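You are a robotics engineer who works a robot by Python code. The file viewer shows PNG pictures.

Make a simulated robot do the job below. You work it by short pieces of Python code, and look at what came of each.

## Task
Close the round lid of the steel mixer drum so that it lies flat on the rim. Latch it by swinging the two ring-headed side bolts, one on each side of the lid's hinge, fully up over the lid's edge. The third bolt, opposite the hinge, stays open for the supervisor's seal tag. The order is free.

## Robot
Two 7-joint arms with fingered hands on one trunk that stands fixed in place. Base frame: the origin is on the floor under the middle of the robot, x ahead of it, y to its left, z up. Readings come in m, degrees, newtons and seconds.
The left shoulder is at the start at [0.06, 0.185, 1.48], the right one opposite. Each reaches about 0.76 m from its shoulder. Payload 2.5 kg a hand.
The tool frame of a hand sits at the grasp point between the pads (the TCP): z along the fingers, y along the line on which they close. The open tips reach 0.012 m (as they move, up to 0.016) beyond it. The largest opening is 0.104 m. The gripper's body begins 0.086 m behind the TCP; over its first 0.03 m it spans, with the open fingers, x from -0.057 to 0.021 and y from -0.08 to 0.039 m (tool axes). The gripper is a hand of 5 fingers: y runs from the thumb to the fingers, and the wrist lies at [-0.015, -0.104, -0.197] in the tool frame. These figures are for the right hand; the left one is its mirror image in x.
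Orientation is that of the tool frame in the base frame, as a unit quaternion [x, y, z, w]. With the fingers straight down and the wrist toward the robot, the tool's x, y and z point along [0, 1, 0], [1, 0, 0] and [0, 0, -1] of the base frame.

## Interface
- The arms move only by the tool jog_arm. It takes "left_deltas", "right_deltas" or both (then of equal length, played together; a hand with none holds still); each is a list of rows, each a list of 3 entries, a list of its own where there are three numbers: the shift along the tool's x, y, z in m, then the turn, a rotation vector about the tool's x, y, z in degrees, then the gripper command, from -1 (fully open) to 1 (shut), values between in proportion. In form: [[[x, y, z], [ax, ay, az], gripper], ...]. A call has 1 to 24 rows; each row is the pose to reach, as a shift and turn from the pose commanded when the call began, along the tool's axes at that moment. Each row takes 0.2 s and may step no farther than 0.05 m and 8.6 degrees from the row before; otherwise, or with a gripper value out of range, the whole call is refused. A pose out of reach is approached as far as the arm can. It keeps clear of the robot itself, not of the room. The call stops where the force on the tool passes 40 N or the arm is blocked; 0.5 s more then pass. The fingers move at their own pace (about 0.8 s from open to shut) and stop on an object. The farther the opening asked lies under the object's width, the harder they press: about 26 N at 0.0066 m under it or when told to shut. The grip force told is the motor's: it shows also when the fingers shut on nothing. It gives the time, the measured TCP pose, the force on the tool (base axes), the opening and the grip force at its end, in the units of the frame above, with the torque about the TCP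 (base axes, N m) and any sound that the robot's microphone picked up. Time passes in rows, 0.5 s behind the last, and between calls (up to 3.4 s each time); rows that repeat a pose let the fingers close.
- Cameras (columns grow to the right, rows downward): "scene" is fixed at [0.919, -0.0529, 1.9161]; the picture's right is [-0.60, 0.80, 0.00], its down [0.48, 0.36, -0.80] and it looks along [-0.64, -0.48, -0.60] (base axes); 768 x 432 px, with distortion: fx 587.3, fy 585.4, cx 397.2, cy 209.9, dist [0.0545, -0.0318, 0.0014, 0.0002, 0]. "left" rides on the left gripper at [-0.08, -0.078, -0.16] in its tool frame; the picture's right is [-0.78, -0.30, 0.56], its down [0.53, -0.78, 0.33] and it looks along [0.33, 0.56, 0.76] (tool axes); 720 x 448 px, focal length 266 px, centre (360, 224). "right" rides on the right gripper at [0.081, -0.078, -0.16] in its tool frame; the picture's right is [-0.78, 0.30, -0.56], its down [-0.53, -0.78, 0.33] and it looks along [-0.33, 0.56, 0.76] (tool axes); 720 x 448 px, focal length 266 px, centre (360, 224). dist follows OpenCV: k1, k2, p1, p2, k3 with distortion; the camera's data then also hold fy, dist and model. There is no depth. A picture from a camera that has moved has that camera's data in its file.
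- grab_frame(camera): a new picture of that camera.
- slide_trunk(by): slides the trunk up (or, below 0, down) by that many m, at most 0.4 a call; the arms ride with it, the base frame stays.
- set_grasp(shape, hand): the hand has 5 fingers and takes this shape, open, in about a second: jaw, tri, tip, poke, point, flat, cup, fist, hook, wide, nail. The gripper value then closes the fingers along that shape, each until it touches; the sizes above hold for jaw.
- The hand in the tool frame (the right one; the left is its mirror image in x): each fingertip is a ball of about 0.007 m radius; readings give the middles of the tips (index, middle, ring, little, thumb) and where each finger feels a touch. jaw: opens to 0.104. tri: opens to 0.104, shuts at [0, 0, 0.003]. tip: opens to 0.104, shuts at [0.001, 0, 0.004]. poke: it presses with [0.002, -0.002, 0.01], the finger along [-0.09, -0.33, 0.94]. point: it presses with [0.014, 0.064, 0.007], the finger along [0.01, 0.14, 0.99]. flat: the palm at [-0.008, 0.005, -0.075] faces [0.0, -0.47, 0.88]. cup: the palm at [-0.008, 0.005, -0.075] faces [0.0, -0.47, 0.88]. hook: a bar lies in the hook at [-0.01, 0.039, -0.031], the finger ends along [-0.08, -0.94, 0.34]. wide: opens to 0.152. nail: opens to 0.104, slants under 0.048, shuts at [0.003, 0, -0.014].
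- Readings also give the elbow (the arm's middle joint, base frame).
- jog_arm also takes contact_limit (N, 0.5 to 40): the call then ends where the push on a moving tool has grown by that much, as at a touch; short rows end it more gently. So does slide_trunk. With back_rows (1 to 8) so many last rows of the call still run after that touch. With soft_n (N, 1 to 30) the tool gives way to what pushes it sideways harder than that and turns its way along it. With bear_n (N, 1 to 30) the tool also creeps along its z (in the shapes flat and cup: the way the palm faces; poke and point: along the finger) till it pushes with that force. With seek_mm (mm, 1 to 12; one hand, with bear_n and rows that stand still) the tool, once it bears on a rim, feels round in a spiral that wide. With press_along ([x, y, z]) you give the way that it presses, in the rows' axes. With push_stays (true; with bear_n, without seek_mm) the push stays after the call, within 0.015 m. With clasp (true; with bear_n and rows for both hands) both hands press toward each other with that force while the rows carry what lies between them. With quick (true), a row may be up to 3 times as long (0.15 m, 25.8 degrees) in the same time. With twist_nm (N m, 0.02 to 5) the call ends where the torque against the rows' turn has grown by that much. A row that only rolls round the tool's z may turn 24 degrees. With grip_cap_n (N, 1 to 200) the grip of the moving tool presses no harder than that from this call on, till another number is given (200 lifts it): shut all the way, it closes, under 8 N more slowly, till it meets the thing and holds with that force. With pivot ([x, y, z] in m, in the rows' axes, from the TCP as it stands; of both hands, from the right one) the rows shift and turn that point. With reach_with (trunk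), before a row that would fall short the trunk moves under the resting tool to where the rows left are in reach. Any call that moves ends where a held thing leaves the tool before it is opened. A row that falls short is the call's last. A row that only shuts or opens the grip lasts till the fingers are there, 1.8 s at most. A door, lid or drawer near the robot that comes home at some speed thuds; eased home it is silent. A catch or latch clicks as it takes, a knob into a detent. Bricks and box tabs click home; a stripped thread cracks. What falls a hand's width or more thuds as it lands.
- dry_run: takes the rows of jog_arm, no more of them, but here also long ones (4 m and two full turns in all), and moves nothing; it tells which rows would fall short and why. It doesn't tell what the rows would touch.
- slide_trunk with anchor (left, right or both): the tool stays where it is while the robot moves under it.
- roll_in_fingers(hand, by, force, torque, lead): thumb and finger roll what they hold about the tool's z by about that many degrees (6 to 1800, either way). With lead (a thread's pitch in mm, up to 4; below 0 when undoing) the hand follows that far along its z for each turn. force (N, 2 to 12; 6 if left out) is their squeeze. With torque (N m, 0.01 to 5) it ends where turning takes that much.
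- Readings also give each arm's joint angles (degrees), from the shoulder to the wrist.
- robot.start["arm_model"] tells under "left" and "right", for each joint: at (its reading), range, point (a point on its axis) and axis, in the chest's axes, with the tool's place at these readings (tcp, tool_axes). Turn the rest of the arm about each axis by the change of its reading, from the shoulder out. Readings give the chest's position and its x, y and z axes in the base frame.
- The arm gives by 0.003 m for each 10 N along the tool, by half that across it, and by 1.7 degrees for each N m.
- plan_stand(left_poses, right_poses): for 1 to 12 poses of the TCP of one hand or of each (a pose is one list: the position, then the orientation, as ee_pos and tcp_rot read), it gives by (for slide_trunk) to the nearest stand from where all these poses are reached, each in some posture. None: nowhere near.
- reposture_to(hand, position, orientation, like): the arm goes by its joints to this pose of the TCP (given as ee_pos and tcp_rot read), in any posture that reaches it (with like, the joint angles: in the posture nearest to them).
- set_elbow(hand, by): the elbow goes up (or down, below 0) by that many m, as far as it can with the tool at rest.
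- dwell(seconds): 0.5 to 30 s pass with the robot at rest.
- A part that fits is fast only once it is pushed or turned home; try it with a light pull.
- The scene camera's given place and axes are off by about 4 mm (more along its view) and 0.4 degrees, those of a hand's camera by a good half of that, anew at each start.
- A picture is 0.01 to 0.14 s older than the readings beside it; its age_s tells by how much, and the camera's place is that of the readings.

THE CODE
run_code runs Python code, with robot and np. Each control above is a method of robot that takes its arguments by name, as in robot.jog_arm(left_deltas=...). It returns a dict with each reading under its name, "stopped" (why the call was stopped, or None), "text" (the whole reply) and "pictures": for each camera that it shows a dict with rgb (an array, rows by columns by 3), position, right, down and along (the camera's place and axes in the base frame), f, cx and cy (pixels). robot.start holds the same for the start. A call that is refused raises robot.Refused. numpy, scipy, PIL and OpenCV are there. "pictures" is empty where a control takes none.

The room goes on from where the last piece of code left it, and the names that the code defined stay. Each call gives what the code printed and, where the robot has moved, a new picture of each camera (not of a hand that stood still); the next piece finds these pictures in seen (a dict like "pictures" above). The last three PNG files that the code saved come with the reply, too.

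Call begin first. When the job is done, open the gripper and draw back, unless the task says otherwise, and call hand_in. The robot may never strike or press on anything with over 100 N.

Request:
begin()

```text
The code runs in /workdir/runs/start0.
time: 0.0
left_ee_pos: [0.3832, -0.0124, 1.4827]
left_tcp_rot: [0.707, 0.707, 0.0, 0.001]
left_wrist_force: [1.0, 0.8, -0.1]
left_wrist_torque: [0.02, -0.01, -0.03]
left_finger_gap: 0.1039
left_finger_force: 0.1
left_shape: jaw
left_fingertips: [[-0.0062, 0.058, 0.0033], [0.0108, 0.0589, 0.0037], [0.0282, 0.0607, -0.0009], [0.0434, 0.0568, -0.0187], [0.0, -0.0591, 0.0017]]
left_joint angles: [124.7, 20.1, -81.7, 106.9, -89.9, 97.8, -93.2]
left_elbow: [0.2718, 0.263, 1.6312]
right_ee_pos: [0.2812, -0.3543, 1.5248]
right_tcp_rot: [0.706, 0.708, 0.0, 0.0]
right_wrist_force: [-0.2, 0.6, -0.2]
right_wrist_torque: [0.0, 0.04, 0.02]
right_finger_gap: 0.1034
right_finger_force: 0.1
right_shape: jaw
right_fingertips: [[0.0061, 0.0577, 0.0033], [-0.0108, 0.0585, 0.0042], [-0.0284, 0.0593, 0.0003], [-0.0432, 0.0571, -0.0184], [0.0007, -0.0597, 0.0022]]
right_joint angles: [38.1, 91.3, 25.3, 113.0, 102.2, -113.6, 25.8]
right_elbow: [0.065, -0.4535, 1.5037]
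trunk travel left (down, up): [-0.875, 0.065]
chest position: [0.0002, -0.0013, 1.4802]
chest axes: [[1.0, 0.0, 0.0], [0.0, 1.0, 0.0], [0.0, 0.0, 1.0]]
at 0 s; pictures: scene, right, left
```

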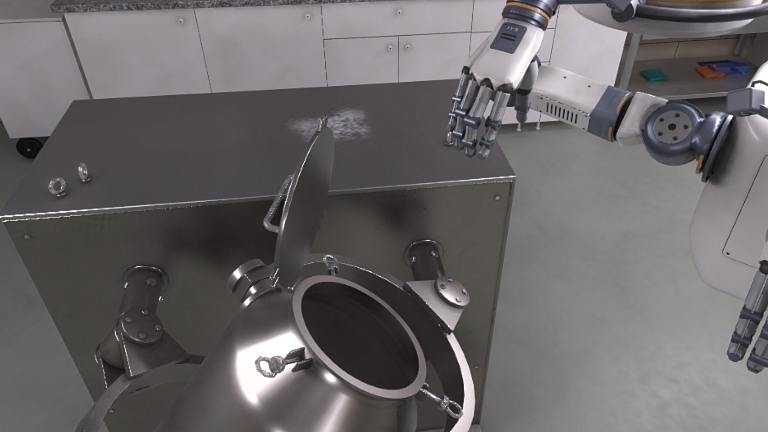

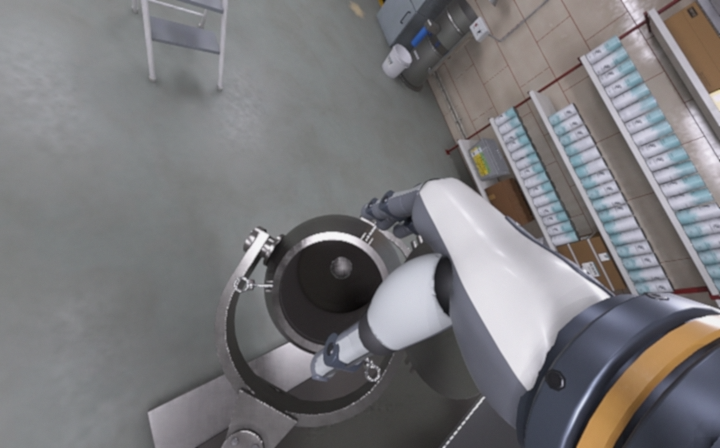

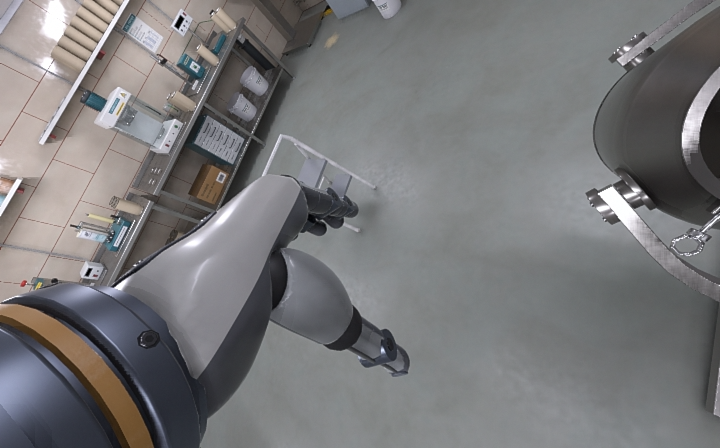

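```python
import numpy as np, cv2, json
from PIL import Image
print(robot.start.keys())
for k,v in robot.start['pictures'].items():
    print(k,{kk:(vv if kk!='rgb' else vv.shape) for kk,vv in v.items()})
print(json.dumps(robot.start['arm_model'],default=str))
P0=robot.start['pictures']
def crop(p,x0,y0,x1,y1,s,name):
    im=Image.fromarray(np.asarray(p['rgb']).astype(np.uint8)).crop((x0,y0,x1,y1))
    im=im.resize((int((x1-x0)*s),int((y1-y0)*s)),Image.LANCZOS); im.save(name)
crop(P0['scene'],200,100,500,432,3.5,'a.png')
crop(P0['right'],190,180,430,448,4,'b.png')
```

```text
dict_keys(['stopped', 'text', 'time', 'left_ee_pos', 'left_tcp_rot', 'left_wrist_force', 'left_wrist_torque', 'left_finger_gap', 'left_finger_force', 'left_shape', 'left_fingertips', 'left_joint angles', 'left_elbow', 'right_ee_pos', 'right_tcp_rot', 'right_wrist_force', 'right_wrist_torque', 'right_finger_gap', 'right_finger_force', 'right_shape', 'right_fingertips', 'right_joint angles', 'right_elbow', 'trunk travel left (down, up)', 'chest position', 'chest axes', 'pictures', 'arm_model'])
scene {'position': array([ 0.919 , -0.0529,  1.9161]), 'right': array([-0.6043,  0.7968,  0.    ]), 'down': array([ 0.4784,  0.3629, -0.7997]), 'along': array([-0.6371, -0.4832, -0.6005]), 'f': 587.3, 'cx': 397.2, 'cy': 209.9, 'fy': 585.4, 'dist': array([ 0.0545, -0.0318,  0.0014,  0.0002,  0.    ]), 'model': 'radial', 'age_s': 0.066, 'rgb': (432, 768, 3)}
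right {'position': array([ 0.2036, -0.2734,  1.6836]), 'right': array([ 0.2983, -0.7757,  0.556 ]), 'down': array([-0.7759, -0.5363, -0.332 ]), 'along': array([ 0.5558, -0.3325, -0.7619]), 'f': 265.7, 'cx': 360.0, 'cy': 224.0, 'age_s': 0.035, 'rgb': (448, 720, 3)}
left {'position': array([ 0.3055, -0.093 ,  1.6419]), 'right': array([-0.2943, -0.7772, -0.5561]), 'down': array([-0.7788,  0.5323, -0.3317]), 'along': array([ 0.5539,  0.3355, -0.7621]), 'f': 265.7, 'cx': 360.0, 'cy': 224.0, 'age_s': 0.045, 'rgb': (448, 720, 3)}
{"left": {"at": [124.68, 20.11, -81.75, 106.89, -89.91, 97.75, -93.22], "range": [[-66.0, 170.0], [-23.0, 147.0], [-147.0, 147.0], [2.0, 144.0], [-164.0, 164.0], [-115.0, 115.0], [-172.0, 172.0]], "point": [[0.06, 0.1262, 0.0], [0.06, 0.185, 0.0], [0.1225, 0.2128, 0.0433], [0.2724, 0.2592, 0.1505], [0.2855, 0.1781, 0.1744], [0.2793, 0.0033, 0.1997], [0.3124, 0.0032, 0.1558]], "axis": [[0.0, -1.0, 0.0], [-0.569, 0.0, 0.8223], [-0.7722, -0.3439, -0.5343], [0.6037, -0.1348, -0.7857], [0.0348, 0.9891, -0.143], [0.7974, 0.0588, 0.6006], [-0.6017, 0.0002, 0.7987]], "slides": [false, false, false, false, false, false, false], "tcp": [0.3838, -0.0119, 0.0025], "tool_axes": [[-0.002, 1.0, -0.0018], [1.0, 0.002, -0.0002], [-0.0002, -0.0018, -1.0]]}, "right": {"at": [38.07, 91.27, 25.3, 113.01, 102.23, -113.56, 25.79], "range": [[-66.0, 170.0], [-23.0, 147.0], [-147.0, 147.0], [2.0, 144.0], [-164.0, 164.0], [-115.0, 115.0], [-172.0, 172.0]], "point": [[0.06, -0.1262, 0.0], [0.06, -0.185, 0.0], [0.0589, -0.266, 0.0014], [0.0652, -0.4548, 0.0226], [0.1033, -0.4398, 0.0978], [0.1771, -0.3692, 0.242], [0.2103, -0.3692, 0.1981]], "axis": [[0.0, -1.0, 0.0], [-0.7872, 0.0, -0.6166], [-0.0137, -0.9998, 0.0175], [-0.8938, 0.0201, 0.448], [0.4179, 0.3996, 0.8159], [0.3482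, -0.8999, 0.2624], [0.602, 0.0002, -0.7985]], "slides": [false, false, false, false, false, false, false], "tcp": [0.2816, -0.3542, 0.0448], "tool_axes": [[-0.001, 1.0, -0.0005], [1.0, 0.001, 0.0003], [0.0003, -0.0005, -1.0]]}}
at 0 s; pictures: a.png, b.png
```

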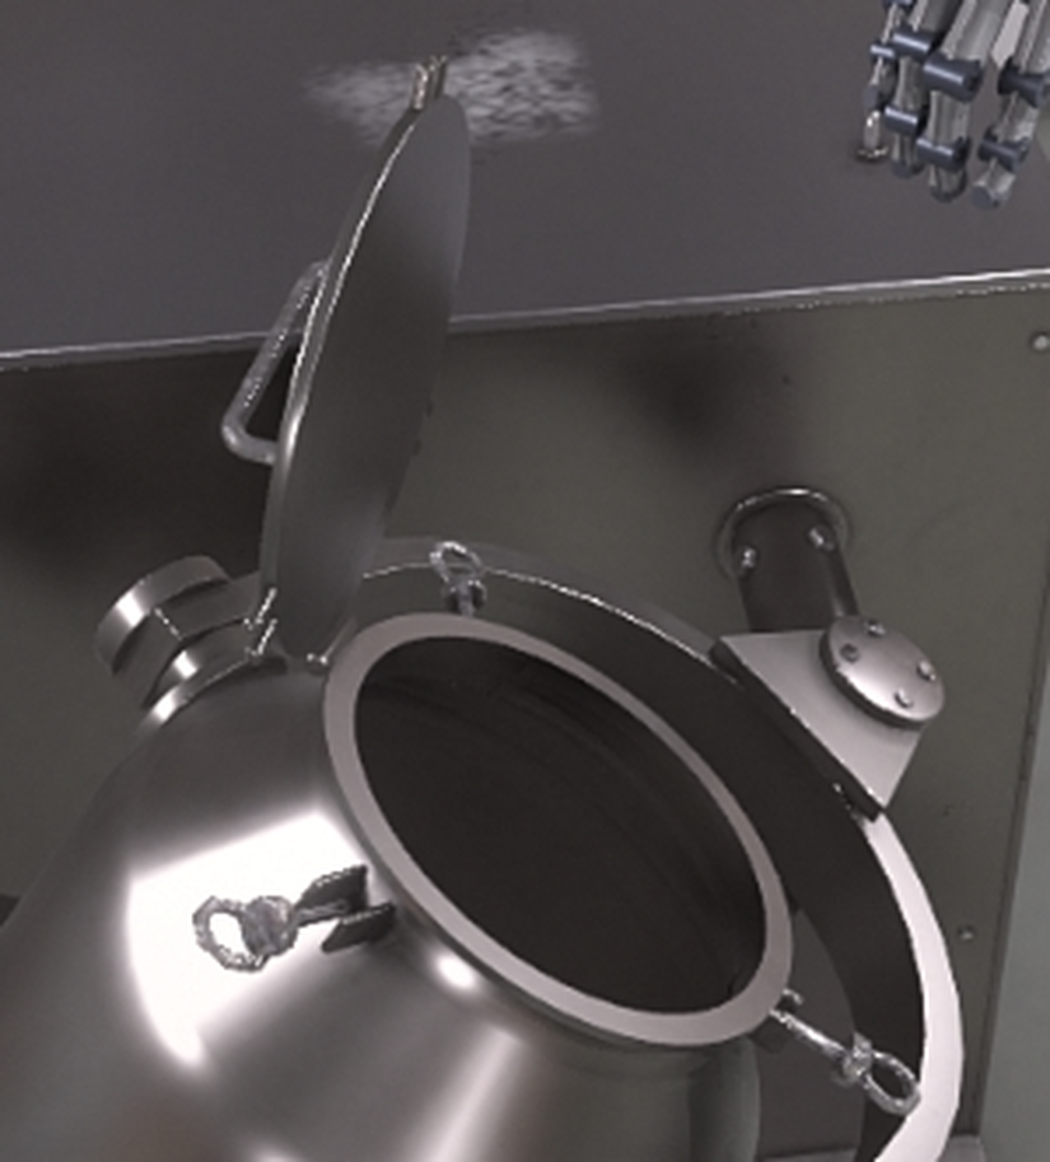

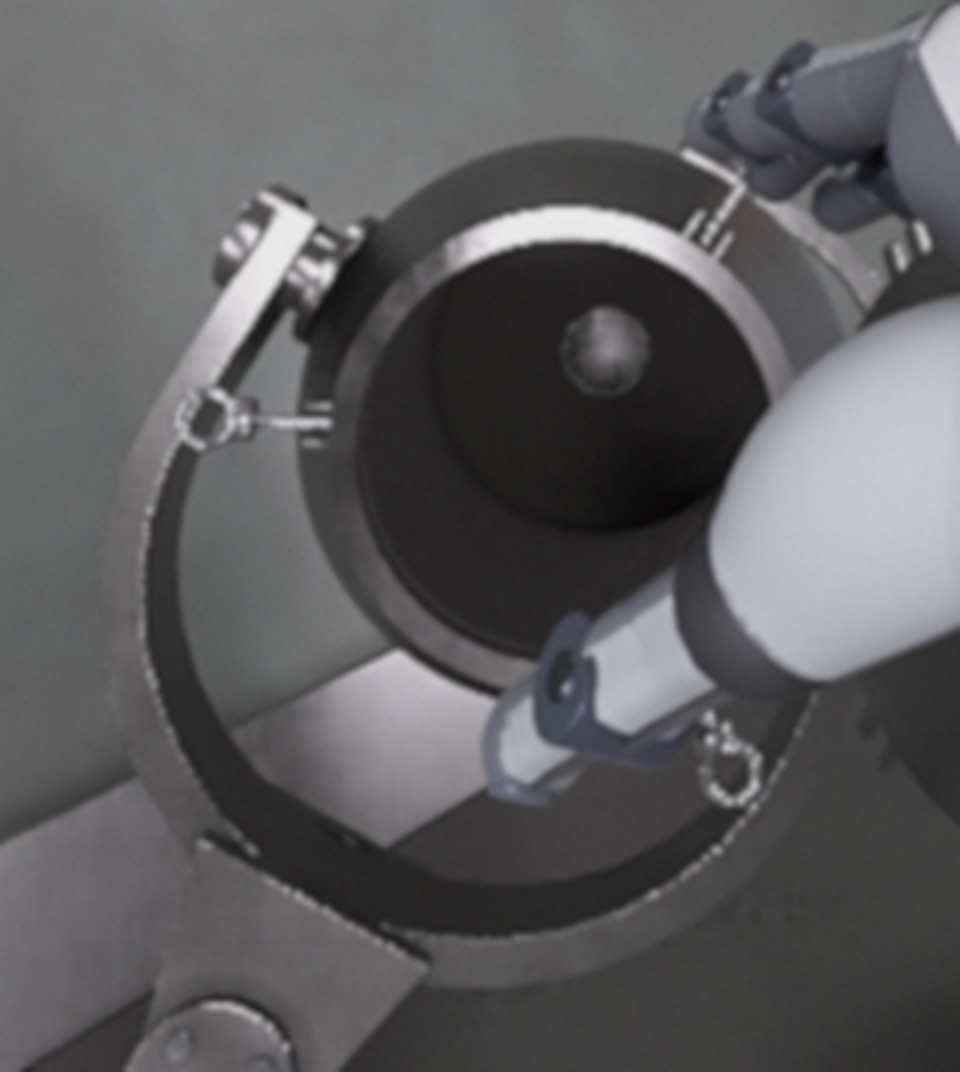

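```python
from scipy.spatial.transform import Rotation as Rot
from scipy.optimize import least_squares
np.set_printoptions(precision=4,suppress=True)
def camR(p): return np.array([p['right'],p['down'],p['along']],float)
def Kd(p):
    K=np.array([[p['f'],0,p['cx']],[0,p.get('fy',p['f']),p['cy']],[0,0,1.]])
    return K,np.array(p.get('dist',np.zeros(5)),float)
def ray(p,uv):
    K,d=Kd(p)
    n=cv2.undistortPoints(np.array([[uv]],float),K,d)[0,0]
    v=camR(p).T@np.array([n[0],n[1],1.]); return np.array(p['position'],float),v/np.linalg.norm(v)
def proj(p,X):
    X=np.atleast_2d(X).astype(float);K,d=Kd(p)
    Xc=(X-p['position'])@camR(p).T
    uv,_=cv2.projectPoints(Xc,np.zeros(3),np.zeros(3),K,d); return uv[:,0]
def tri(obs):
    A=np.zeros((3,3));b=np.zeros(3);rs=[]
    for p,uv in obs:
        o,v=ray(p,uv);M=np.eye(3)-np.outer(v,v);A+=M;b+=M@o;rs.append((o,M))
    X=np.linalg.solve(A,b)
    return X,[float(np.linalg.norm(M@(X-o))) for o,M in rs]
S=lambda x,y:(200+x/3.5-0.5,100+y/3.5-0.5)
Rr=lambda x,y:(190+x/4-0.5,180+y/4-0.5)
sc,rc,lc=P0['scene'],P0['right'],P0['left']
print('third ring',tri([(sc,S(892,1083)),(rc,Rr(205,418)),(lc,(688,243))]))
print('far ring',tri([(sc,S(455,563)),(rc,Rr(730,772))]))
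print('near ring',tri([(sc,S(228,935)),(rc,Rr(708,162))]))
print('third pivot',tri([(sc,S(778,1017)),(rc,Rr(318,424))]))
print('near pivot',tri([(sc,S(362,905)),(rc,Rr(708,238))]))
so=[S(*q) for q in [(324,700),(335,660),(365,628),(430,613),(520,632),(600,677),(680,745),(750,830),(785,910),(792,970),(770,1018),(720,1043),(660,1044),(580,1023),(500,980),(420,912),(360,830),(332,760)]]
si=[S(*q) for q in [(355,720),(370,670),(410,643),(470,637),(550,662),(630,717),(700,795),(750,875),(767,940),(750,990),(700,1012),(640,1010),(560,980),(480,925),(410,845),(368,775)]]
ro=[Rr(*q) for q in [(333,430),(345,360),(385,295),(445,240),(510,212),(580,204),(650,218),(720,262),(770,325),(792,380),(340,500),(365,575),(420,645),(490,688)]]
ri=[Rr(*q) for q in [(357,440),(370,370),(410,305),(470,262),(540,241),(610,245),(680,277),(740,335),(768,395),(365,510),(400,580),(460,635),(530,660)]]
def nrm(a,b): 
    v=np.array([a,b,1.]);return v/np.linalg.norm(v)
def onplane(p,uv,c,n):
    o,v=ray(p,uv);return o+v*((c-o)@n)/(v@n)
def res(x):
    c=x[:3];n=nrm(x[3],x[4]);r=[]
    for p,pts,R in [(sc,so,x[5]),(sc,si,x[6]),(rc,ro,x[5]),(rc,ri,x[6])]:
        for uv in pts: r.append(np.linalg.norm(onplane(p,uv,c,n)-c)-R)
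    return r
f=least_squares(res,[0.38,-0.45,1.15,-0.3,0.3,0.12,0.1]);print(f.x,nrm(*f.x[3:5]),np.std(f.fun))
```

```text
third ring (array([ 0.361 , -0.3444,  1.0078]), [0.004666481092630196, 0.006503748110937169, 0.002715870808829862])
far ring (array([ 0.289 , -0.6969,  1.1112]), [0.007653029794228426, 0.007653029794228502])
near ring (array([ 0.5909, -0.5226,  1.1998]), [0.023725101126736304, 0.023725101126736585])
third pivot (array([ 0.3789, -0.4007,  1.0324]), [0.006521095513324557, 0.006521095513324622])
near pivot (array([ 0.5386, -0.5211,  1.1899]), [0.0017407277867334504, 0.0017407277867334061])
[ 0.4043 -0.5174  1.1276 -0.6412  0.4536  0.141   0.1228] [-0.5043  0.3567  0.7864] 0.00422253960438466
at 0 s; pictures: none, as the robot has not moved
```

```python
ST={'last':robot.start}
def pose(h,r=None):
    r=r or ST['last']; return np.array(r[h+'_ee_pos'],float),Rot.from_quat(r[h+'_tcp_rot'])
GR={'left':-1.0,'right':-1.0}
def rel(p0,R0,p,R,g):
    return [list(map(float,R0.inv().apply(p-p0))),list(map(float,(R0.inv()*R).as_rotvec(degrees=True))),float(g)]
def interp(p0,R0,p1,R1,ds=0.03,da=6.0,nmin=1):
    rv=(R0.inv()*R1).as_rotvec()
    n=int(max(nmin,np.ceil(np.linalg.norm(p1-p0)/ds),np.ceil(np.degrees(np.linalg.norm(rv))/da)))
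    return [(p0+(p1-p0)*(i/n),R0*Rot.from_rotvec(rv*i/n)) for i in range(1,n+1)]
def show(r,h):
    print('t',r['time'],'stop',r['stopped'],'|',h,np.array(r[h+'_ee_pos']),r[h+'_tcp_rot'],'F',r[h+'_wrist_force'],'T',r[h+'_wrist_torque'],'gap',r[h+'_finger_gap'],'gf',r[h+'_finger_force'])
    print('   q',r[h+'_joint angles'],'elbow',r[h+'_elbow'],'chest',r.get('chest position'))
def path(h,pts,g=None,verbose=True,**kw):
    if g is not None: GR[h]=g
    i=0
    while i<len(pts):
        p0,R0=pose(h)
        rows=[rel(p0,R0,p,R,GR[h]) for p,R in pts[i:i+24]]
        r=robot.jog_arm(**{h+'_deltas':rows},**kw);ST['last']=r;i+=24
        if r['stopped']: break
    if verbose: show(r,h)
    return r
def go(h,p,R=None,g=None,ds=0.03,da=6.0,**kw):
    p0,R0=pose(h);R=R0 if R is None else R
    return path(h,interp(p0,R0,np.array(p,float),R,ds,da),g,**kw)
def dry(h,pts):
    p0,R0=pose(h)
    r=robot.dry_run(**{h+'_deltas':[rel(p0,R0,np.array(p,float),R,GR[h]) for p,R in pts]});print(r['text']);return r
CAM={'left':(np.array([-0.08,-0.078,-0.16]),np.array([[-0.78,-0.30,0.56],[0.53,-0.78,0.33],[0.33,0.56,0.76]])),
     'right':(np.array([0.081,-0.078,-0.16]),np.array([[-0.78,0.30,-0.56],[-0.53,-0.78,0.33],[-0.33,0.56,0.76]]))}
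# own kinematics
AM=robot.start['arm_model']
def fk(h,q,chest=None,full=False):
    m=AM[h];R=np.eye(3);t=np.zeros(3);pts=[]
    for i in range(7):
        a=np.array(m['axis'][i]);a=a/np.linalg.norm(a);p=np.array(m['point'][i])
        pts.append(R@p+t)
        Ri=Rot.from_rotvec(a*np.radians(q[i]-m['at'][i])).as_matrix()
        t=t+R@(p-Ri@p);R=R@Ri
    c=np.array(ST['last']['chest position'] if chest is None else chest,float)
    Rt=R@np.array(m['tool_axes']).T
    out=(R@np.array(m['tcp'])+t+c,Rot.from_matrix(Rt))
    return out+(np.array(pts)+c,) if full else out
def ik(h,p,R,q0,chest=None,w=0.002):
    rg=np.array(AM[h]['range']);q0=np.clip(np.array(q0,float),rg[:,0]+1,rg[:,1]-1)
    def f(q):
        pp,RR=fk(h,q,chest)
        return np.r_[(pp-p)*100,(RR.inv()*R).as_rotvec()*20,(q-q0)*w]
    s=least_squares(f,q0,bounds=(rg[:,0],rg[:,1]))
    return s.x,np.linalg.norm(s.fun[:3])/100,np.degrees(np.linalg.norm(s.fun[3:6])/20)
for h in ['left','right']: print(fk(h,robot.start[h+'_joint angles'],full=True))
pL,RL=pose('left')
for ang in [-45,-60,-80,-100]:
    R=Rot.from_euler('z',ang,degrees=True)*RL
    print(ang,R.apply(CAM['left'][1][2]),R.apply(CAM['left'][0]))
    dry('left',[(np.array([0.50,-0.15,1.42]),R)])
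```

```text
(array([ 0.3838, -0.0132,  1.483 ]), Rotation.from_matrix(array([[-0.002 ,  1.    ,  0.0003],
                            [ 1.    ,  0.002 , -0.0018],
                            [-0.0018,  0.0002, -1.    ]])), array([[0.0602, 0.1249, 1.4802],
       [0.0602, 0.1837, 1.4802],
       [0.1227, 0.2115, 1.5235],
       [0.2725, 0.2579, 1.6308],
       [0.2856, 0.1768, 1.6547],
       [0.2792, 0.002 , 1.6801],
       [0.3123, 0.0019, 1.6362]]))
(array([ 0.2817, -0.3557,  1.5252]), Rotation.from_matrix(array([[ 0.0002,  1.    ,  0.0004],
                            [ 1.    , -0.0002, -0.0011],
                            [-0.0011,  0.0004, -1.    ]])), array([[ 0.0602, -0.1275,  1.4802],
       [ 0.0602, -0.1863,  1.4802],
       [ 0.0591, -0.2673,  1.4816],
       [ 0.0653, -0.4561,  1.5029],
       [ 0.1034, -0.4411,  1.5781],
       [ 0.1771, -0.3705,  1.7224],
       [ 0.2103, -0.3705,  1.6785]]))
-45 [ 0.6293 -0.1642 -0.7597] [-0.1117 -0.0011  0.16  ]
every row is in reach
left fingertips at the last pose, as now bent (base frame): [[0.538, -0.194, 1.417], [0.55, -0.183, 1.416], [0.563, -0.172, 1.42], [0.572, -0.159, 1.439], [0.459, -0.108, 1.418]]
-60 [ 0.5654 -0.3214 -0.7597] [-0.1082  0.0279  0.16  ]
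left hand would fall short: row 1 (row 1: joint 7 at its end (1 is at the shoulder); short by 0.011 m and 3.0 degrees; another posture of the arm reaches the last pose; with reach_with the robot looks for a place from which the rows are in reach)
left fingertips at the last pose, as now bent (base frame): [[0.525, -0.202, 1.417], [0.54, -0.195, 1.416], [0.555, -0.187, 1.42], [0.567, -0.177, 1.439], [0.471, -0.098, 1.418]]
-80 [ 0.4214 -0.4954 -0.7597] [-0.0921  0.0632  0.16  ]
left hand would fall short: row 1 (row 1: joint 7 at its end (1 is at the shoulder); short by 0.047 m and 20.0 degrees; another posture of the arm reaches the last pose; with reach_with the robot looks for a place from which the rows are in reach)
left fingertips at the last pose, as now bent (base frame): [[0.505, -0.207, 1.417], [0.522, -0.205, 1.416], [0.539, -0.203, 1.42], [0.553, -0.198, 1.439], [0.49, -0.091, 1.417]]
-100 [ 0.2265 -0.6097 -0.7597] [-0.065   0.0909  0.16  ]
left hand would fall short: row 1 (row 1: joint 7 at its end (1 is at the shoulder); short by 0.072 m and 37.0 degrees; no clear posture reaches the last pose from here; it does with the tool turned by [-5.0, -30.0, 0.0] degrees about the base axes; with reach_with the robot looks for a place from which the rows are in reach)
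left fingertips at the last pose, as now bent (base frame): [[0.485, -0.205, 1.417], [0.501, -0.209, 1.416], [0.518, -0.213, 1.42], [0.533, -0.213, 1.439], [0.511, -0.091, 1.417]]
at 0 s; pictures: scene
```

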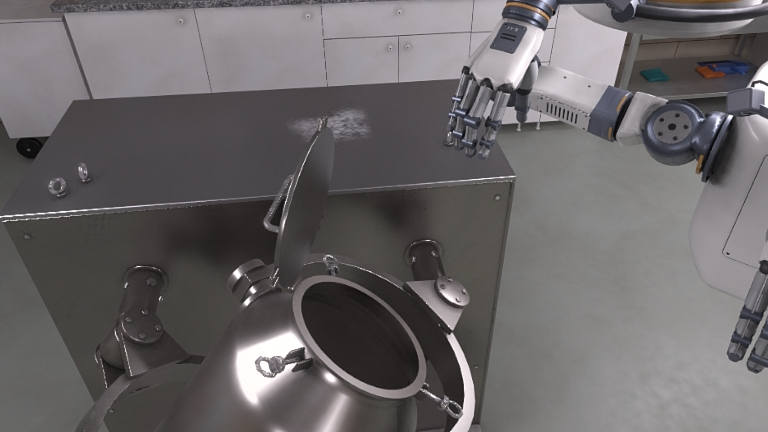

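```python
def camframe(h):
    o,M=CAM[h];U,_,V=np.linalg.svd(M);return o,U@V
def viewpose(h,cpos,target,uv,roll):
    o,M=camframe(h)
    d_t=M.T@np.array([(uv[0]-360)/266,(uv[1]-224)/266,1.]);d_t/=np.linalg.norm(d_t)
    d=np.array(target,float)-cpos;d/=np.linalg.norm(d)
    R0,_=Rot.align_vectors([d],[d_t])
    R=Rot.from_rotvec(d*np.radians(roll))*R0
    return np.array(cpos)-R.apply(o),R
def margin(h,q):
    rg=np.array(AM[h]['range']);return np.min(np.minimum(q-rg[:,0],rg[:,1]-q))
tgt=np.array([0.47,-0.56,1.24])
qL=np.array(ST['last']['left_joint angles'])
for roll in range(0,360,20):
    p,R=viewpose('left',np.array([0.50,-0.12,1.50]),tgt,(480,170),roll)
    q,e,a=ik('left',p,R,qL)
    print(roll,p,np.degrees((R*RL.inv()).magnitude()).round(),q.round(),round(e,3),round(a,1),margin('left',q).round())
```

```text
0 [ 0.5789 -0.2924  1.4538] 121.0 [ 104.  -23. -124.   16. -164.  -51. -113.] 0.034 9.1 0.0
20 [ 0.5572 -0.3053  1.4781] 137.0 [ 108.  -23. -122.   19. -164.  -53. -131.] 0.029 7.8 0.0
40 [ 0.5275 -0.3131  1.4948] 154.0 [ 111.  -23. -121.   23. -164.  -56. -148.] 0.021 5.4 0.0
60 [ 0.4932 -0.315   1.502 ] 171.0 [ 114.  -23. -122.   26. -164.  -59. -165.] 0.009 2.4 0.0
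80 [ 0.4585 -0.3107  1.4986] 171.0 [ 98. -17. -69.  38. -53.  63.  17.] 0.0 0.0 6.0
100 [ 0.4277 -0.3007  1.4852] 154.0 [ 97.  -9. -76.  57. -53.  57.   5.] 0.0 0.0 14.0
120 [ 0.4045 -0.2862  1.4634] 137.0 [ 94.  -3. -78.  69. -58.  54.  -9.] 0.0 0.0 20.0
140 [ 0.3915 -0.2689  1.4357] 120.0 [ 90.   1. -78.  77. -66.  54. -25.] 0.0 0.0 24.0
160 [ 0.3905 -0.2511  1.4056] 104.0 [ 85.   5. -77.  80. -73.  54. -44.] 0.0 0.0 28.0
180 [ 0.4015 -0.2347  1.3766] 90.0 [ 81.   6. -76.  79. -77.  55. -67.] 0.0 0.0 29.0
200 [ 0.4232 -0.2218  1.3523] 77.0 [ 78.   6. -75.  73. -79.  55. -92.] 0.0 0.0 29.0
220 [ 0.453  -0.2139  1.3355] 67.0 [  76.    3.  -72.   63.  -79.   56. -119.] 0.0 0.0 26.0
240 [ 0.4872 -0.212   1.3284] 61.0 [  77.   -3.  -68.   48.  -78.   57. -149.] 0.0 0.0 20.0
260 [ 0.5219 -0.2164  1.3317] 61.0 [  76.  -10.  -54.   38.  -90.   60. -172.] 0.007 2.6 0.0
280 [ 0.5527 -0.2264  1.3451] 67.0 [  80.   -5.  -67.   50.  -90.   47. -172.] 0.025 11.9 0.0
300 [ 0.576  -0.2409  1.367 ] 77.0 [  88.   -2.  -84.   58.  -90.   31. -172.] 0.037 20.0 0.0
320 [ 0.5889 -0.2581  1.3946] 90.0 [  97.  -23. -131.   10. -164.  -51.  -76.] 0.03 8.5 0.0
340 [ 0.5899 -0.276   1.4248] 105.0 [ 101.  -23. -127.   13. -164.  -50.  -95.] 0.034 9.4 0.0
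at 0 s; pictures: none, as the robot has not moved
```

```python
p,R=viewpose('left',np.array([0.50,-0.12,1.50]),tgt,(480,170),180)
q,e,a=ik('left',p,R,qL)
print(fk('left',q,full=True)[2])
pts=interp(*pose('left'),p,R)
dry('left',pts)
r=path('left',pts)
```

```text
[[ 0.0602  0.1249  1.4802]
 [ 0.0602  0.1837  1.4802]
 [ 0.1396  0.1925  1.4673]
 [ 0.3279  0.1939  1.4416]
 [ 0.3737  0.1225  1.4528]
 [ 0.4312 -0.0414  1.4852]
 [ 0.4265 -0.0841  1.4509]]
every row is in reach
left fingertips at the last pose, as now bent (base frame): [[0.432, -0.246, 1.327], [0.418, -0.239, 1.319], [0.407, -0.228, 1.311], [0.403, -0.204, 1.309], [0.375, -0.229, 1.429]]
t 3.5 stop None | left [ 0.4014 -0.2327  1.3776] [0.335, 0.667, -0.665, -0.002] F [0.6, -0.1, 0.3] T [0.02, -0.01, 0.0] gap 0.1039 gf 0.0
   q [80.6, 6.2, -75.8, 79.2, -77.4, 55.4, -66.2] elbow [0.3287, 0.1953, 1.4422] chest [0.0002, -0.0013, 1.4802]
at 4 s; pictures: scene, left
```

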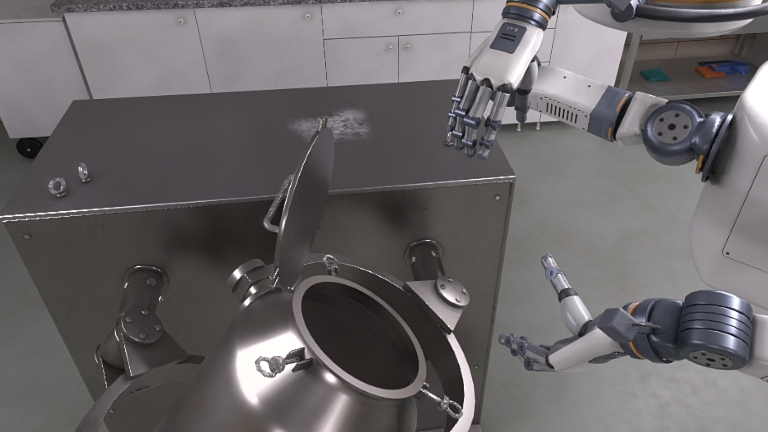

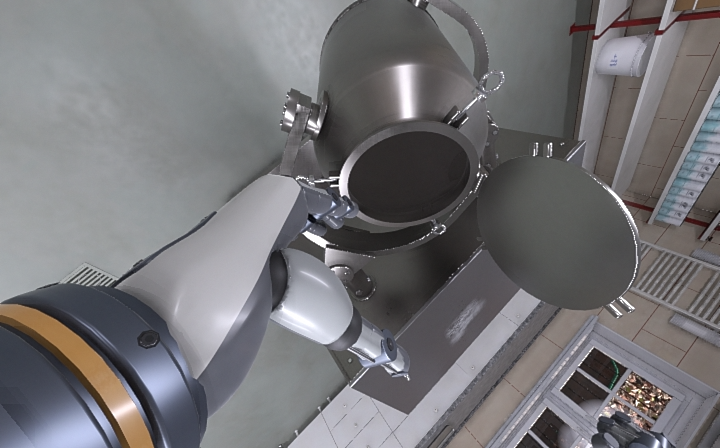

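```python
L1=seen['left'];S1=seen['scene']
def gcrop(p,x0,y0,x1,y1,s,name,pts=None,step=10,lines=None):
    im=np.asarray(p['rgb']).astype(np.uint8)[y0:y1,x0:x1]
    im=cv2.resize(im,None,fx=s,fy=s,interpolation=cv2.INTER_CUBIC).copy()
    for x in range((x0+step-1)//step*step,x1,step):
        X=int((x-x0+0.5)*s);cv2.line(im,(X,0),(X,8),(255,255,0),1)
        if x%(2*step)==0: cv2.putText(im,str(x),(X-12,20),0,0.4,(255,255,0),1)
    for y in range((y0+step-1)//step*step,y1,step):
        Y=int((y-y0+0.5)*s);cv2.line(im,(0,Y),(8,Y),(255,255,0),1)
        if y%(2*step)==0: cv2.putText(im,str(y),(10,Y+4),0,0.4,(255,255,0),1)
    if pts is not None:
        for u,v in proj(p,pts):
            if abs(u)<5000 and abs(v)<5000: cv2.circle(im,(int((u-x0+0.5)*s),int((v-y0+0.5)*s)),2,(255,0,0),-1)
    Image.fromarray(im).save(name)
gcrop(L1,300,50,520,260,5,'a.png')
gcrop(L1,460,120,660,330,5,'b.png')
gcrop(S1,220,100,380,320,5,'c.png')
```

```text
at 4 s; pictures: a.png, b.png, c.png
```

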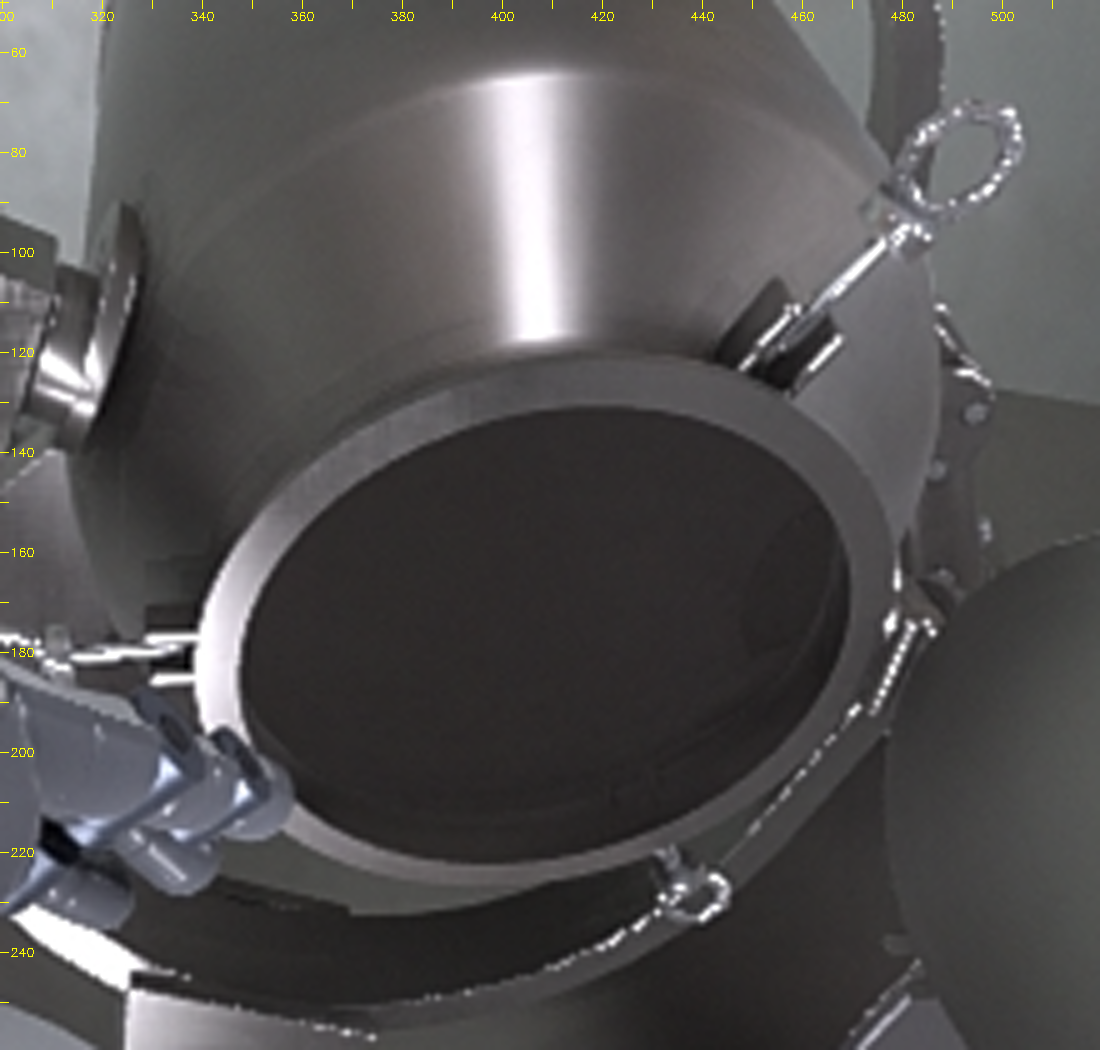

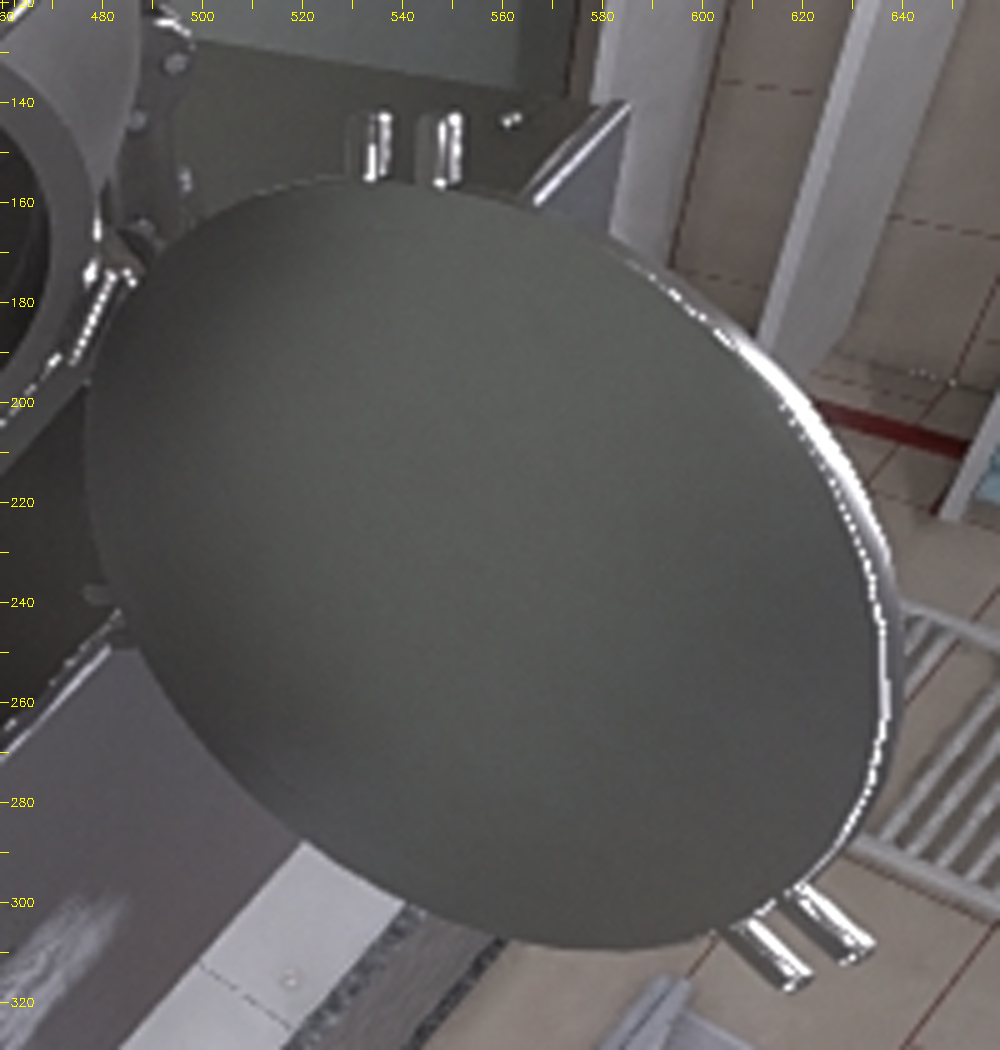

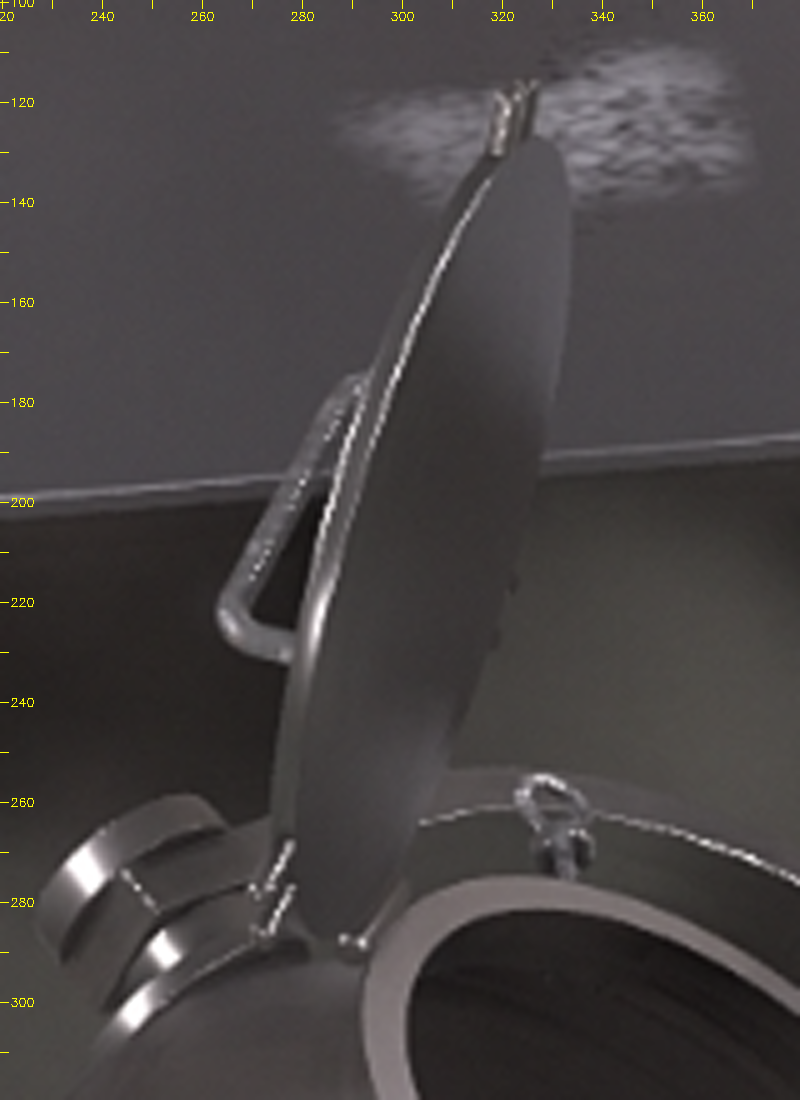

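```python
def U(x0,y0,s): return lambda x,y:(x0+x/s-0.5,y0+y/s-0.5)
A=U(300,50,5);B=U(460,120,5);C=U(220,100,5)
l1o=[A(*q) for q in [(195,670),(205,595),(250,520),(320,455),(420,396),(520,366),(620,354),(720,365),(800,402),(860,465),(893,550),(885,650),(840,722),(760,800),(680,843),(580,876),(480,886),(380,875),(310,848)]]
l1i=[A(*q) for q in [(241,675),(255,610),(300,540),(380,472),(480,424),(590,406),(700,419),(780,458),(835,525),(850,590),(830,675),(770,755),(690,812),(600,848),(500,863),(400,852),(320,820)]]
l1l=[B(*q) for q in [(85,430),(100,330),(150,250),(230,198),(330,177),(430,183),(530,208),(640,268),(760,380),(840,510),(880,640),(870,790),(820,868),(720,932),(600,951),(480,935),(400,902),(300,840),(200,735),(140,655),(100,560)]]
scl=[C(*q) for q in [(535,137),(560,155),(572,230),(562,350),(540,480),(510,600),(470,710),(440,780),(410,850),(370,920),(310,925),(298,860),(300,760),(320,630),(350,510),(400,375),(440,270),(490,180)]]
def adj(p,d):
    q=dict(p);M=camR(p);Uu,_,V=np.linalg.svd(M);M=Uu@V
    M2=Rot.from_rotvec(d[3:6]).as_matrix()@M
    q['right'],q['down'],q['along']=M2;q['position']=np.array(p['position'])+M.T@d[:3];return q
def basis(n):
    a=np.cross([0,0,1.],n);a/=np.linalg.norm(a);return a,np.cross(n,a)
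TH=np.linspace(0,2*np.pi,361)
def circ(c,n,R,TH=TH):
    a,b=basis(n);return c+R*(np.outer(np.cos(TH),a)+np.outer(np.sin(TH),b))
def cres(p,pts,c,n,R):
    uv=proj(p,circ(c,n,R));out=[]
    for q in pts:
        q=np.array(q);i=np.argmin(np.linalg.norm(uv[:-1]+uv[1:]-2*q,axis=1));t=uv[i+1]-uv[i];t/=np.linalg.norm(t)
        d=q-uv[i];out.append(d[0]*t[1]-d[1]*t[0])
    return out
def sph(az,el): return np.array([np.cos(el)*np.cos(az),np.cos(el)*np.sin(az),np.sin(el)])
ptobs={'nring':[('s',S(228,935)),('l',A(960,160))],
 'fring':[('s',S(455,563)),('r',Rr(730,772)),('l',A(700,895))],
 'tring':[('s',S(892,1083)),('r',Rr(205,418)),('l0',(688,243))],
 'toplug':[('s',C(515,88)),('l',B(826,968))],
 'nlug':[('s',C(270,912)),('l',B(410,117))]}
def model(x):
    cams={'s':adj(sc,x[14:20]),'r':adj(rc,x[20:26]),'l':adj(L1,x[26:32]),'l0':adj(lc,x[26:32])}
    return cams
def res(x):
    cams=model(x);c=x[:3];n=sph(x[3],x[4]);r=[]
    for k,pts,R in [('s',so,x[5]),('s',si,x[6]),('r',ro,x[5]),('r',ri,x[6]),('l',l1o,x[5]),('l',l1i,x[6])]: r+=cres(cams[k],pts,c,n,R)
    for k,pts in [('l',l1l),('s',scl)]: r+=cres(cams[k],pts,x[7:10],sph(x[10],x[11]),x[12])
    for k,ob in ptobs.items():
        X,_=tri([(cams[a],uv) for a,uv in ob])
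        for a,uv in ob: r+=list((proj(cams[a],X)[0]-uv)*0.7)
    r+=list(x[14:17]/0.004)+list(x[17:20]/0.005)
    for i in (20,26): r+=list(x[i:i+3]/0.002)+list(x[i+3:i+6]/0.004)
    return np.array(r)
x0=np.r_[0.404,-0.517,1.128,2.5,0.9,0.14,0.122, 0.52,-0.6,1.37,2.5,0.1,0.14,0,np.zeros(18)]
f=least_squares(res,x0,x_scale=0.01);x=f.x;print(x,np.std(f.fun))
cams=model(x);c0=x[:3];n0=sph(x[3],x[4]);cl=x[7:10];nl=sph(x[10],x[11])
print(c0,n0,cl,nl,np.cross(n0,nl)/np.linalg.norm(np.cross(n0,nl)),np.degrees(np.arccos(n0@nl)))
PT={}
for k,ob in ptobs.items(): PT[k]=tri([(cams[a],uv) for a,uv in ob])[0];print(k,tri([(cams[a],uv) for a,uv in ob]))
```

```text
[ 0.4049 -0.5096  1.1411  2.504   0.9381  0.1352  0.1177  0.3951 -0.628
  1.3426  2.2308 -0.3391  0.1516 22.3998 -0.0425 -0.0104  0.0161  0.0112
 -0.0506 -0.0027  0.0026 -0.0002  0.0004 -0.0016 -0.0052  0.0049 -0.0115
  0.0101  0.0059 -0.0091 -0.0358  0.0102] 3.264973822637933
[ 0.4049 -0.5096  1.1411] [-0.4752  0.352   0.8064] [ 0.3951 -0.628   1.3426] [-0.5782  0.745  -0.3327] [-0.7453 -0.6482 -0.1562] 74.4140013390379
nring (array([ 0.5966, -0.5314,  1.2276]), [0.004087328342449489, 0.004087328342449428])
fring (array([ 0.2938, -0.6794,  1.1326]), [0.00462686333402587, 0.004950164102751022, 0.007833211499118451])
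tring (array([ 0.3575, -0.3456,  1.0155]), [0.005291163010680658, 0.0018886031652431768, 0.0069200897575667645])
toplug (array([ 0.3416, -0.6263,  1.4878]), [0.002100184607207277, 0.0021001846072078068])
nlug (array([ 0.5277, -0.5709,  1.317 ]), [0.002856864988724618, 0.0028568649887243357])
at 4 s; pictures: none, as the robot has not moved
```

```python
r=f.fun;i=0
for nm,pts in [('so',so),('si',si),('ro',ro),('ri',ri),('l1o',l1o),('l1i',l1i),('l1l',l1l),('scl',scl)]:
    print(nm,r[i:i+len(pts)].round(1));i+=len(pts)
print(r[i:].round(1))
print({k:v for k,v in L1.items() if k!='rgb'})
for k,ob in ptobs.items(): print(k,tri([({'s':sc,'r':rc,'l':L1,'l0':lc}[a],uv) for a,uv in ob]))
for nm,p,a,b in [('s',sc,so,si),('r',rc,ro,ri),('l',L1,l1o,l1i)]:
    g=least_squares(lambda x:np.r_[cres(p,a,x[:3],sph(x[3],x[4]),0.14),cres(p,b,x[:3],sph(x[3],x[4]),x[5])],[0.404,-0.517,1.128,2.5,0.9,0.122],x_scale=0.01)
    print(nm,g.x,sph(*g.x[3:5]),np.std(g.fun))
```

```text
so [ 0.1  0.3  0.1 -0.2 -0.7 -0.1  0.3 -0.3 -0.1 -0.6 -0.1  0.7  0.5 -0.6
 -1.4 -1.8 -1.1 -0. ]
si [-0.4 -0.1  0.1 -0.9 -1.2 -0.3  1.   0.1 -1.4 -1.5  0.3  0.4  0.5  0.4
  1.2  0.2]
ro [ 1.4  0.1  0.2 -0.5 -0.7 -0.9 -0.8 -0.   0.6  0.9  2.3  1.4  0.  -1.5]
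ri [-0.3 -0.9 -1.1 -0.2  0.4  0.8  1.4  0.7  0.1 -0.2 -0.1 -0.5 -0.6]
l1o [ 0.  -0.9 -0.5  0.2  0.2  0.6  0.1 -0.5 -0.2  0.7  0.4 -0.8 -0.1 -0.2
  0.4  0.6  0.9  0.7  0.7]
l1i [ 0.1  0.1  0.5  0.6  0.2  0.3  0.3  0.  -0.2 -0.5 -0.5 -0.2  0.2  0.4
  0.7  0.9  0.3]
l1l [ -4.4   0.3   6.7  11.    8.4   3.6  -1.6  -5.8  -8.5  -8.2  -5.8   0.5
   7.3  11.1   5.8  -0.8  -4.   -7.7  -9.1 -10.5  -9.2]
scl [-2.5 -2.   2.   4.3  5.7  5.9  4.4  2.9  1.9 -0.5 -1.8  2.4  5.6  7.5
  7.7  5.8  4.8  2. ]
[  0.1   2.1   1.1   1.5  -1.6  -0.4   0.2  -1.7  -1.5   1.7  -1.   -2.
   0.2   0.5  -4.6   0.4   0.5  -0.8  -0.5  -1.1  -0.2   1.4   0.7   1.1
 -10.6  -2.6   4.    2.2 -10.1  -0.5   1.3  -0.1   0.2  -0.4  -1.3   1.2
  -5.7   5.1   2.9  -2.3  -8.9   2.5]
{'position': array([ 0.5004, -0.1196,  1.5005]), 'right': array([ 0.2208, -0.81  ,  0.5433]), 'down': array([-0.91  ,  0.0295,  0.4136]), 'along': array([-0.3511, -0.5857, -0.7306]), 'f': 265.7, 'cx': 360.0, 'cy': 224.0, 'age_s': 0.049}
nring (array([ 0.6006, -0.5343,  1.2203]), [0.002498450978896685, 0.0024984509788966974])
fring (array([ 0.2894, -0.6977,  1.1096]), [0.008046935935919153, 0.007358838485669664, 0.0015254612975090535])
tring (array([ 0.361 , -0.3444,  1.0078]), [0.004666481092630196, 0.006503748110937169, 0.002715870808829862])
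toplug (array([ 0.3357, -0.6416,  1.4814]), [6.727392326054766e-05, 6.727392326054671e-05])
nlug (array([ 0.5295, -0.5769,  1.3093]), [0.0026754815368466413, 0.0026754815368466283])
s [ 0.4022 -0.5233  1.1257  2.5189  0.9173  0.1217] [-0.4939  0.3546  0.7939] 0.6978643775268538
r [ 0.4014 -0.5062  1.128   2.431   0.7797  0.122 ] [-0.539   0.4638  0.7031] 0.5847854635299242
l [ 0.4051 -0.517   1.1244  2.5171  0.9414  0.1216] [-0.4776  0.3442  0.8084] 0.34678767707970815
at 4 s; pictures: none, as the robot has not moved
```

```python
for az in [1.8,2.05,2.4]:
  for el in [-0.4,-0.1,0.2]:
    g=least_squares(lambda x:np.r_[cres(L1,l1l,x[:3],sph(x[3],x[4]),0.14)],[0.39,-0.635,1.34,az,el],x_scale=0.01)
    print(g.x,sph(*g.x[3:5]),np.std(g.fun))
g=least_squares(lambda x:np.r_[cres(sc,scl,x[:3],sph(x[3],x[4]),0.14)],[0.39,-0.635,1.34,2.05,-0.1],x_scale=0.01)
print(g.x,sph(*g.x[3:5]),np.std(g.fun))
e=cv2.fitEllipse(np.array(l1l,np.float32));print(e)
im=L1['rgb'].copy();cv2.ellipse(im,e,(255,0,0),1)
for q in l1l: cv2.circle(im,(int(round(q[0])),int(round(q[1]))),1,(0,255,0),-1)
gcrop({**L1,'rgb':im},460,120,660,330,4,'b.png')
```

```text
[ 0.389  -0.6407  1.3326  2.0231 -0.1798] [-0.43    0.8849 -0.1788] 0.44758073562784634
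[ 0.389  -0.6407  1.3326  2.0231 -0.1798] [-0.43    0.8849 -0.1788] 0.4475807356255112
[ 0.389  -0.6407  1.3326  2.0231 -0.1798] [-0.43    0.8849 -0.1788] 0.44758073562811096
[ 0.389  -0.6407  1.3326  2.0231 -0.1798] [-0.43    0.8849 -0.1788] 0.44758073562486267
[ 0.389  -0.6407  1.3326  2.0231 -0.1798] [-0.43    0.8849 -0.1788] 0.44758073562844813
[ 0.389  -0.6407  1.3326  2.0231 -0.1798] [-0.43    0.8849 -0.1788] 0.44758073562477296
[ 0.389  -0.6407  1.3326  2.0231 -0.1798] [-0.43    0.8849 -0.1788] 0.4475807356317715
[ 0.389  -0.6407  1.3326  2.0231 -0.1798] [-0.43    0.8849 -0.1788] 0.44758073562554507
[ 0.389  -0.6407  1.3326  2.0231 -0.1798] [-0.43    0.8849 -0.1788] 0.44758073562857187
[ 0.3719 -0.6559  1.32    2.0145 -0.1684] [-0.4233  0.8904 -0.1676] 0.4516168465365797
((556.0189208984375, 232.19601440429688), (131.062255859375, 181.52491760253906), 132.44972229003906)
at 4 s; pictures: b.png
```

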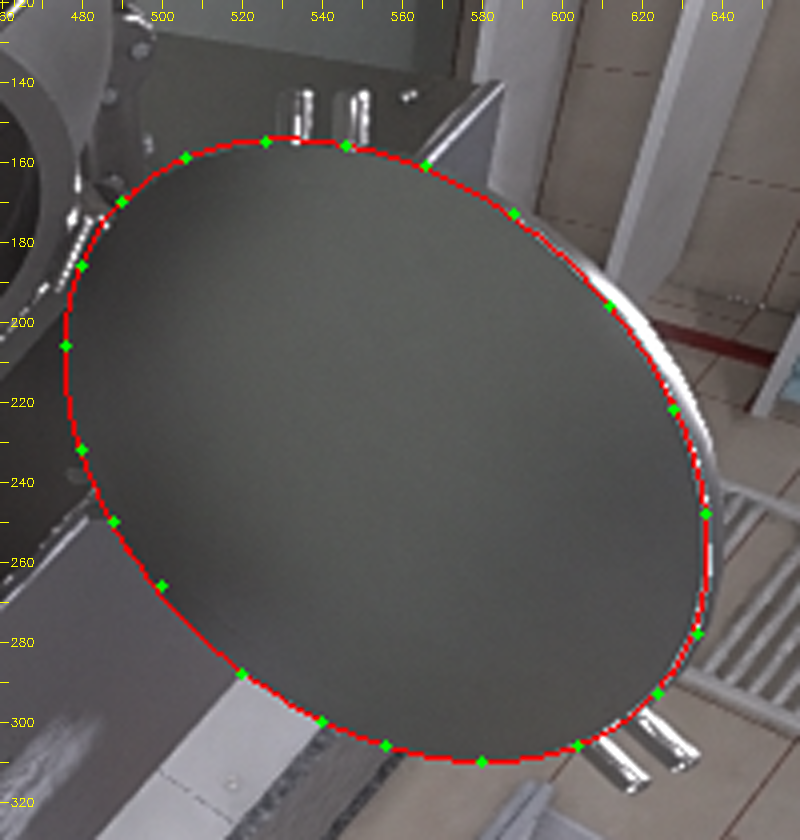

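```python
x0=np.r_[0.404,-0.517,1.126,2.517,0.93,0.14,0.122, 0.389,-0.641,1.333,2.02,-0.175,0.14,0,np.zeros(18)]
f=least_squares(lambda x:np.r_[res(x),x[13]],x0,x_scale=0.01,loss='soft_l1');x=f.x;print(x,np.std(f.fun))
cams=model(x);c0=x[:3];n0=sph(x[3],x[4]);cl=x[7:10];nl=sph(x[10],x[11])
ax=np.cross(n0,nl);ax/=np.linalg.norm(ax)
print(c0,n0,cl,nl,ax,180-np.degrees(np.arccos(n0@nl)))
PT={}
for k,ob in ptobs.items(): PT[k]=tri([(cams[a],uv) for a,uv in ob])[0];print(k,tri([(cams[a],uv) for a,uv in ob]))
# drum frame: ez normal, ey along hinge (toward near/+x side), ex from hinge toward the third bolt
ez=n0;ey=-ax;ex=np.cross(ey,ez);D=np.array([ex,ey,ez]);print(D)
toD=lambda X:(np.array(X)-c0)@D.T
frD=lambda X:c0+np.array(X)@D
for k in PT: d=toD(PT[k]);print(k,d,np.hypot(*d[:2]),np.degrees(np.arctan2(d[1],d[0])))
print('lid c',toD(cl),'lid n',D@nl)
```

```text
[ 0.4055 -0.5113  1.1305  2.5146  0.9262  0.1378  0.1199  0.3899 -0.6272
  1.3375  2.0146 -0.1697  0.1358 -0.      0.0029  0.0027  0.0008  0.0018
 -0.0038  0.0003  0.0015 -0.0001 -0.0003 -0.0002 -0.0034  0.0007  0.0004
  0.0006  0.0004  0.0003  0.0006 -0.0036] 0.5972433226203752
[ 0.4055 -0.5113  1.1305] [-0.4866  0.3526  0.7994] [ 0.3899 -0.6272  1.3375] [-0.4232  0.8902 -0.1689] [-0.8354 -0.4555 -0.3076] 112.62819018327248
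nring (array([ 0.5991, -0.5261,  1.224 ]), [0.0006470788781705172, 0.0006470788781704412])
fring (array([ 0.2896, -0.6925,  1.1128]), [0.0018231869872660622, 0.0014980166280555629, 0.0012798382407249267])
tring (array([ 0.3606, -0.3424,  1.006 ]), [0.0011288916659061327, 0.0012408379471638246, 0.0018342781366472499])
toplug (array([ 0.3377, -0.6301,  1.4816]), [0.0006851929517248151, 0.0006851929517243809])
nlug (array([ 0.5288, -0.5673,  1.3121]), [0.0002087729785222244, 0.00020877297852243886])
[[ 0.2557 -0.8174  0.5162]
 [ 0.8354  0.4555  0.3076]
 [-0.4866  0.3526  0.7994]]
nring [ 0.1099  0.1838 -0.0247] 0.21409958072624835 59.12041223268522
fring [ 0.1094 -0.1848 -0.0216] 0.21474518738942447 -59.36908164625522
tring [-0.2137  0.0011 -0.0181] 0.21373726149349545 179.7082155580519
toplug [ 0.2611 -0.0028  0.2717] 0.26106735934816055 -0.6062966875449066
nlug [0.171  0.1334 0.0655] 0.21691216616250797 37.948157566732
lid c [ 0.1976 -0.0021  0.1322] lid n [-0.923   0.      0.3847]
at 4 s; pictures: none, as the robot has not moved
```

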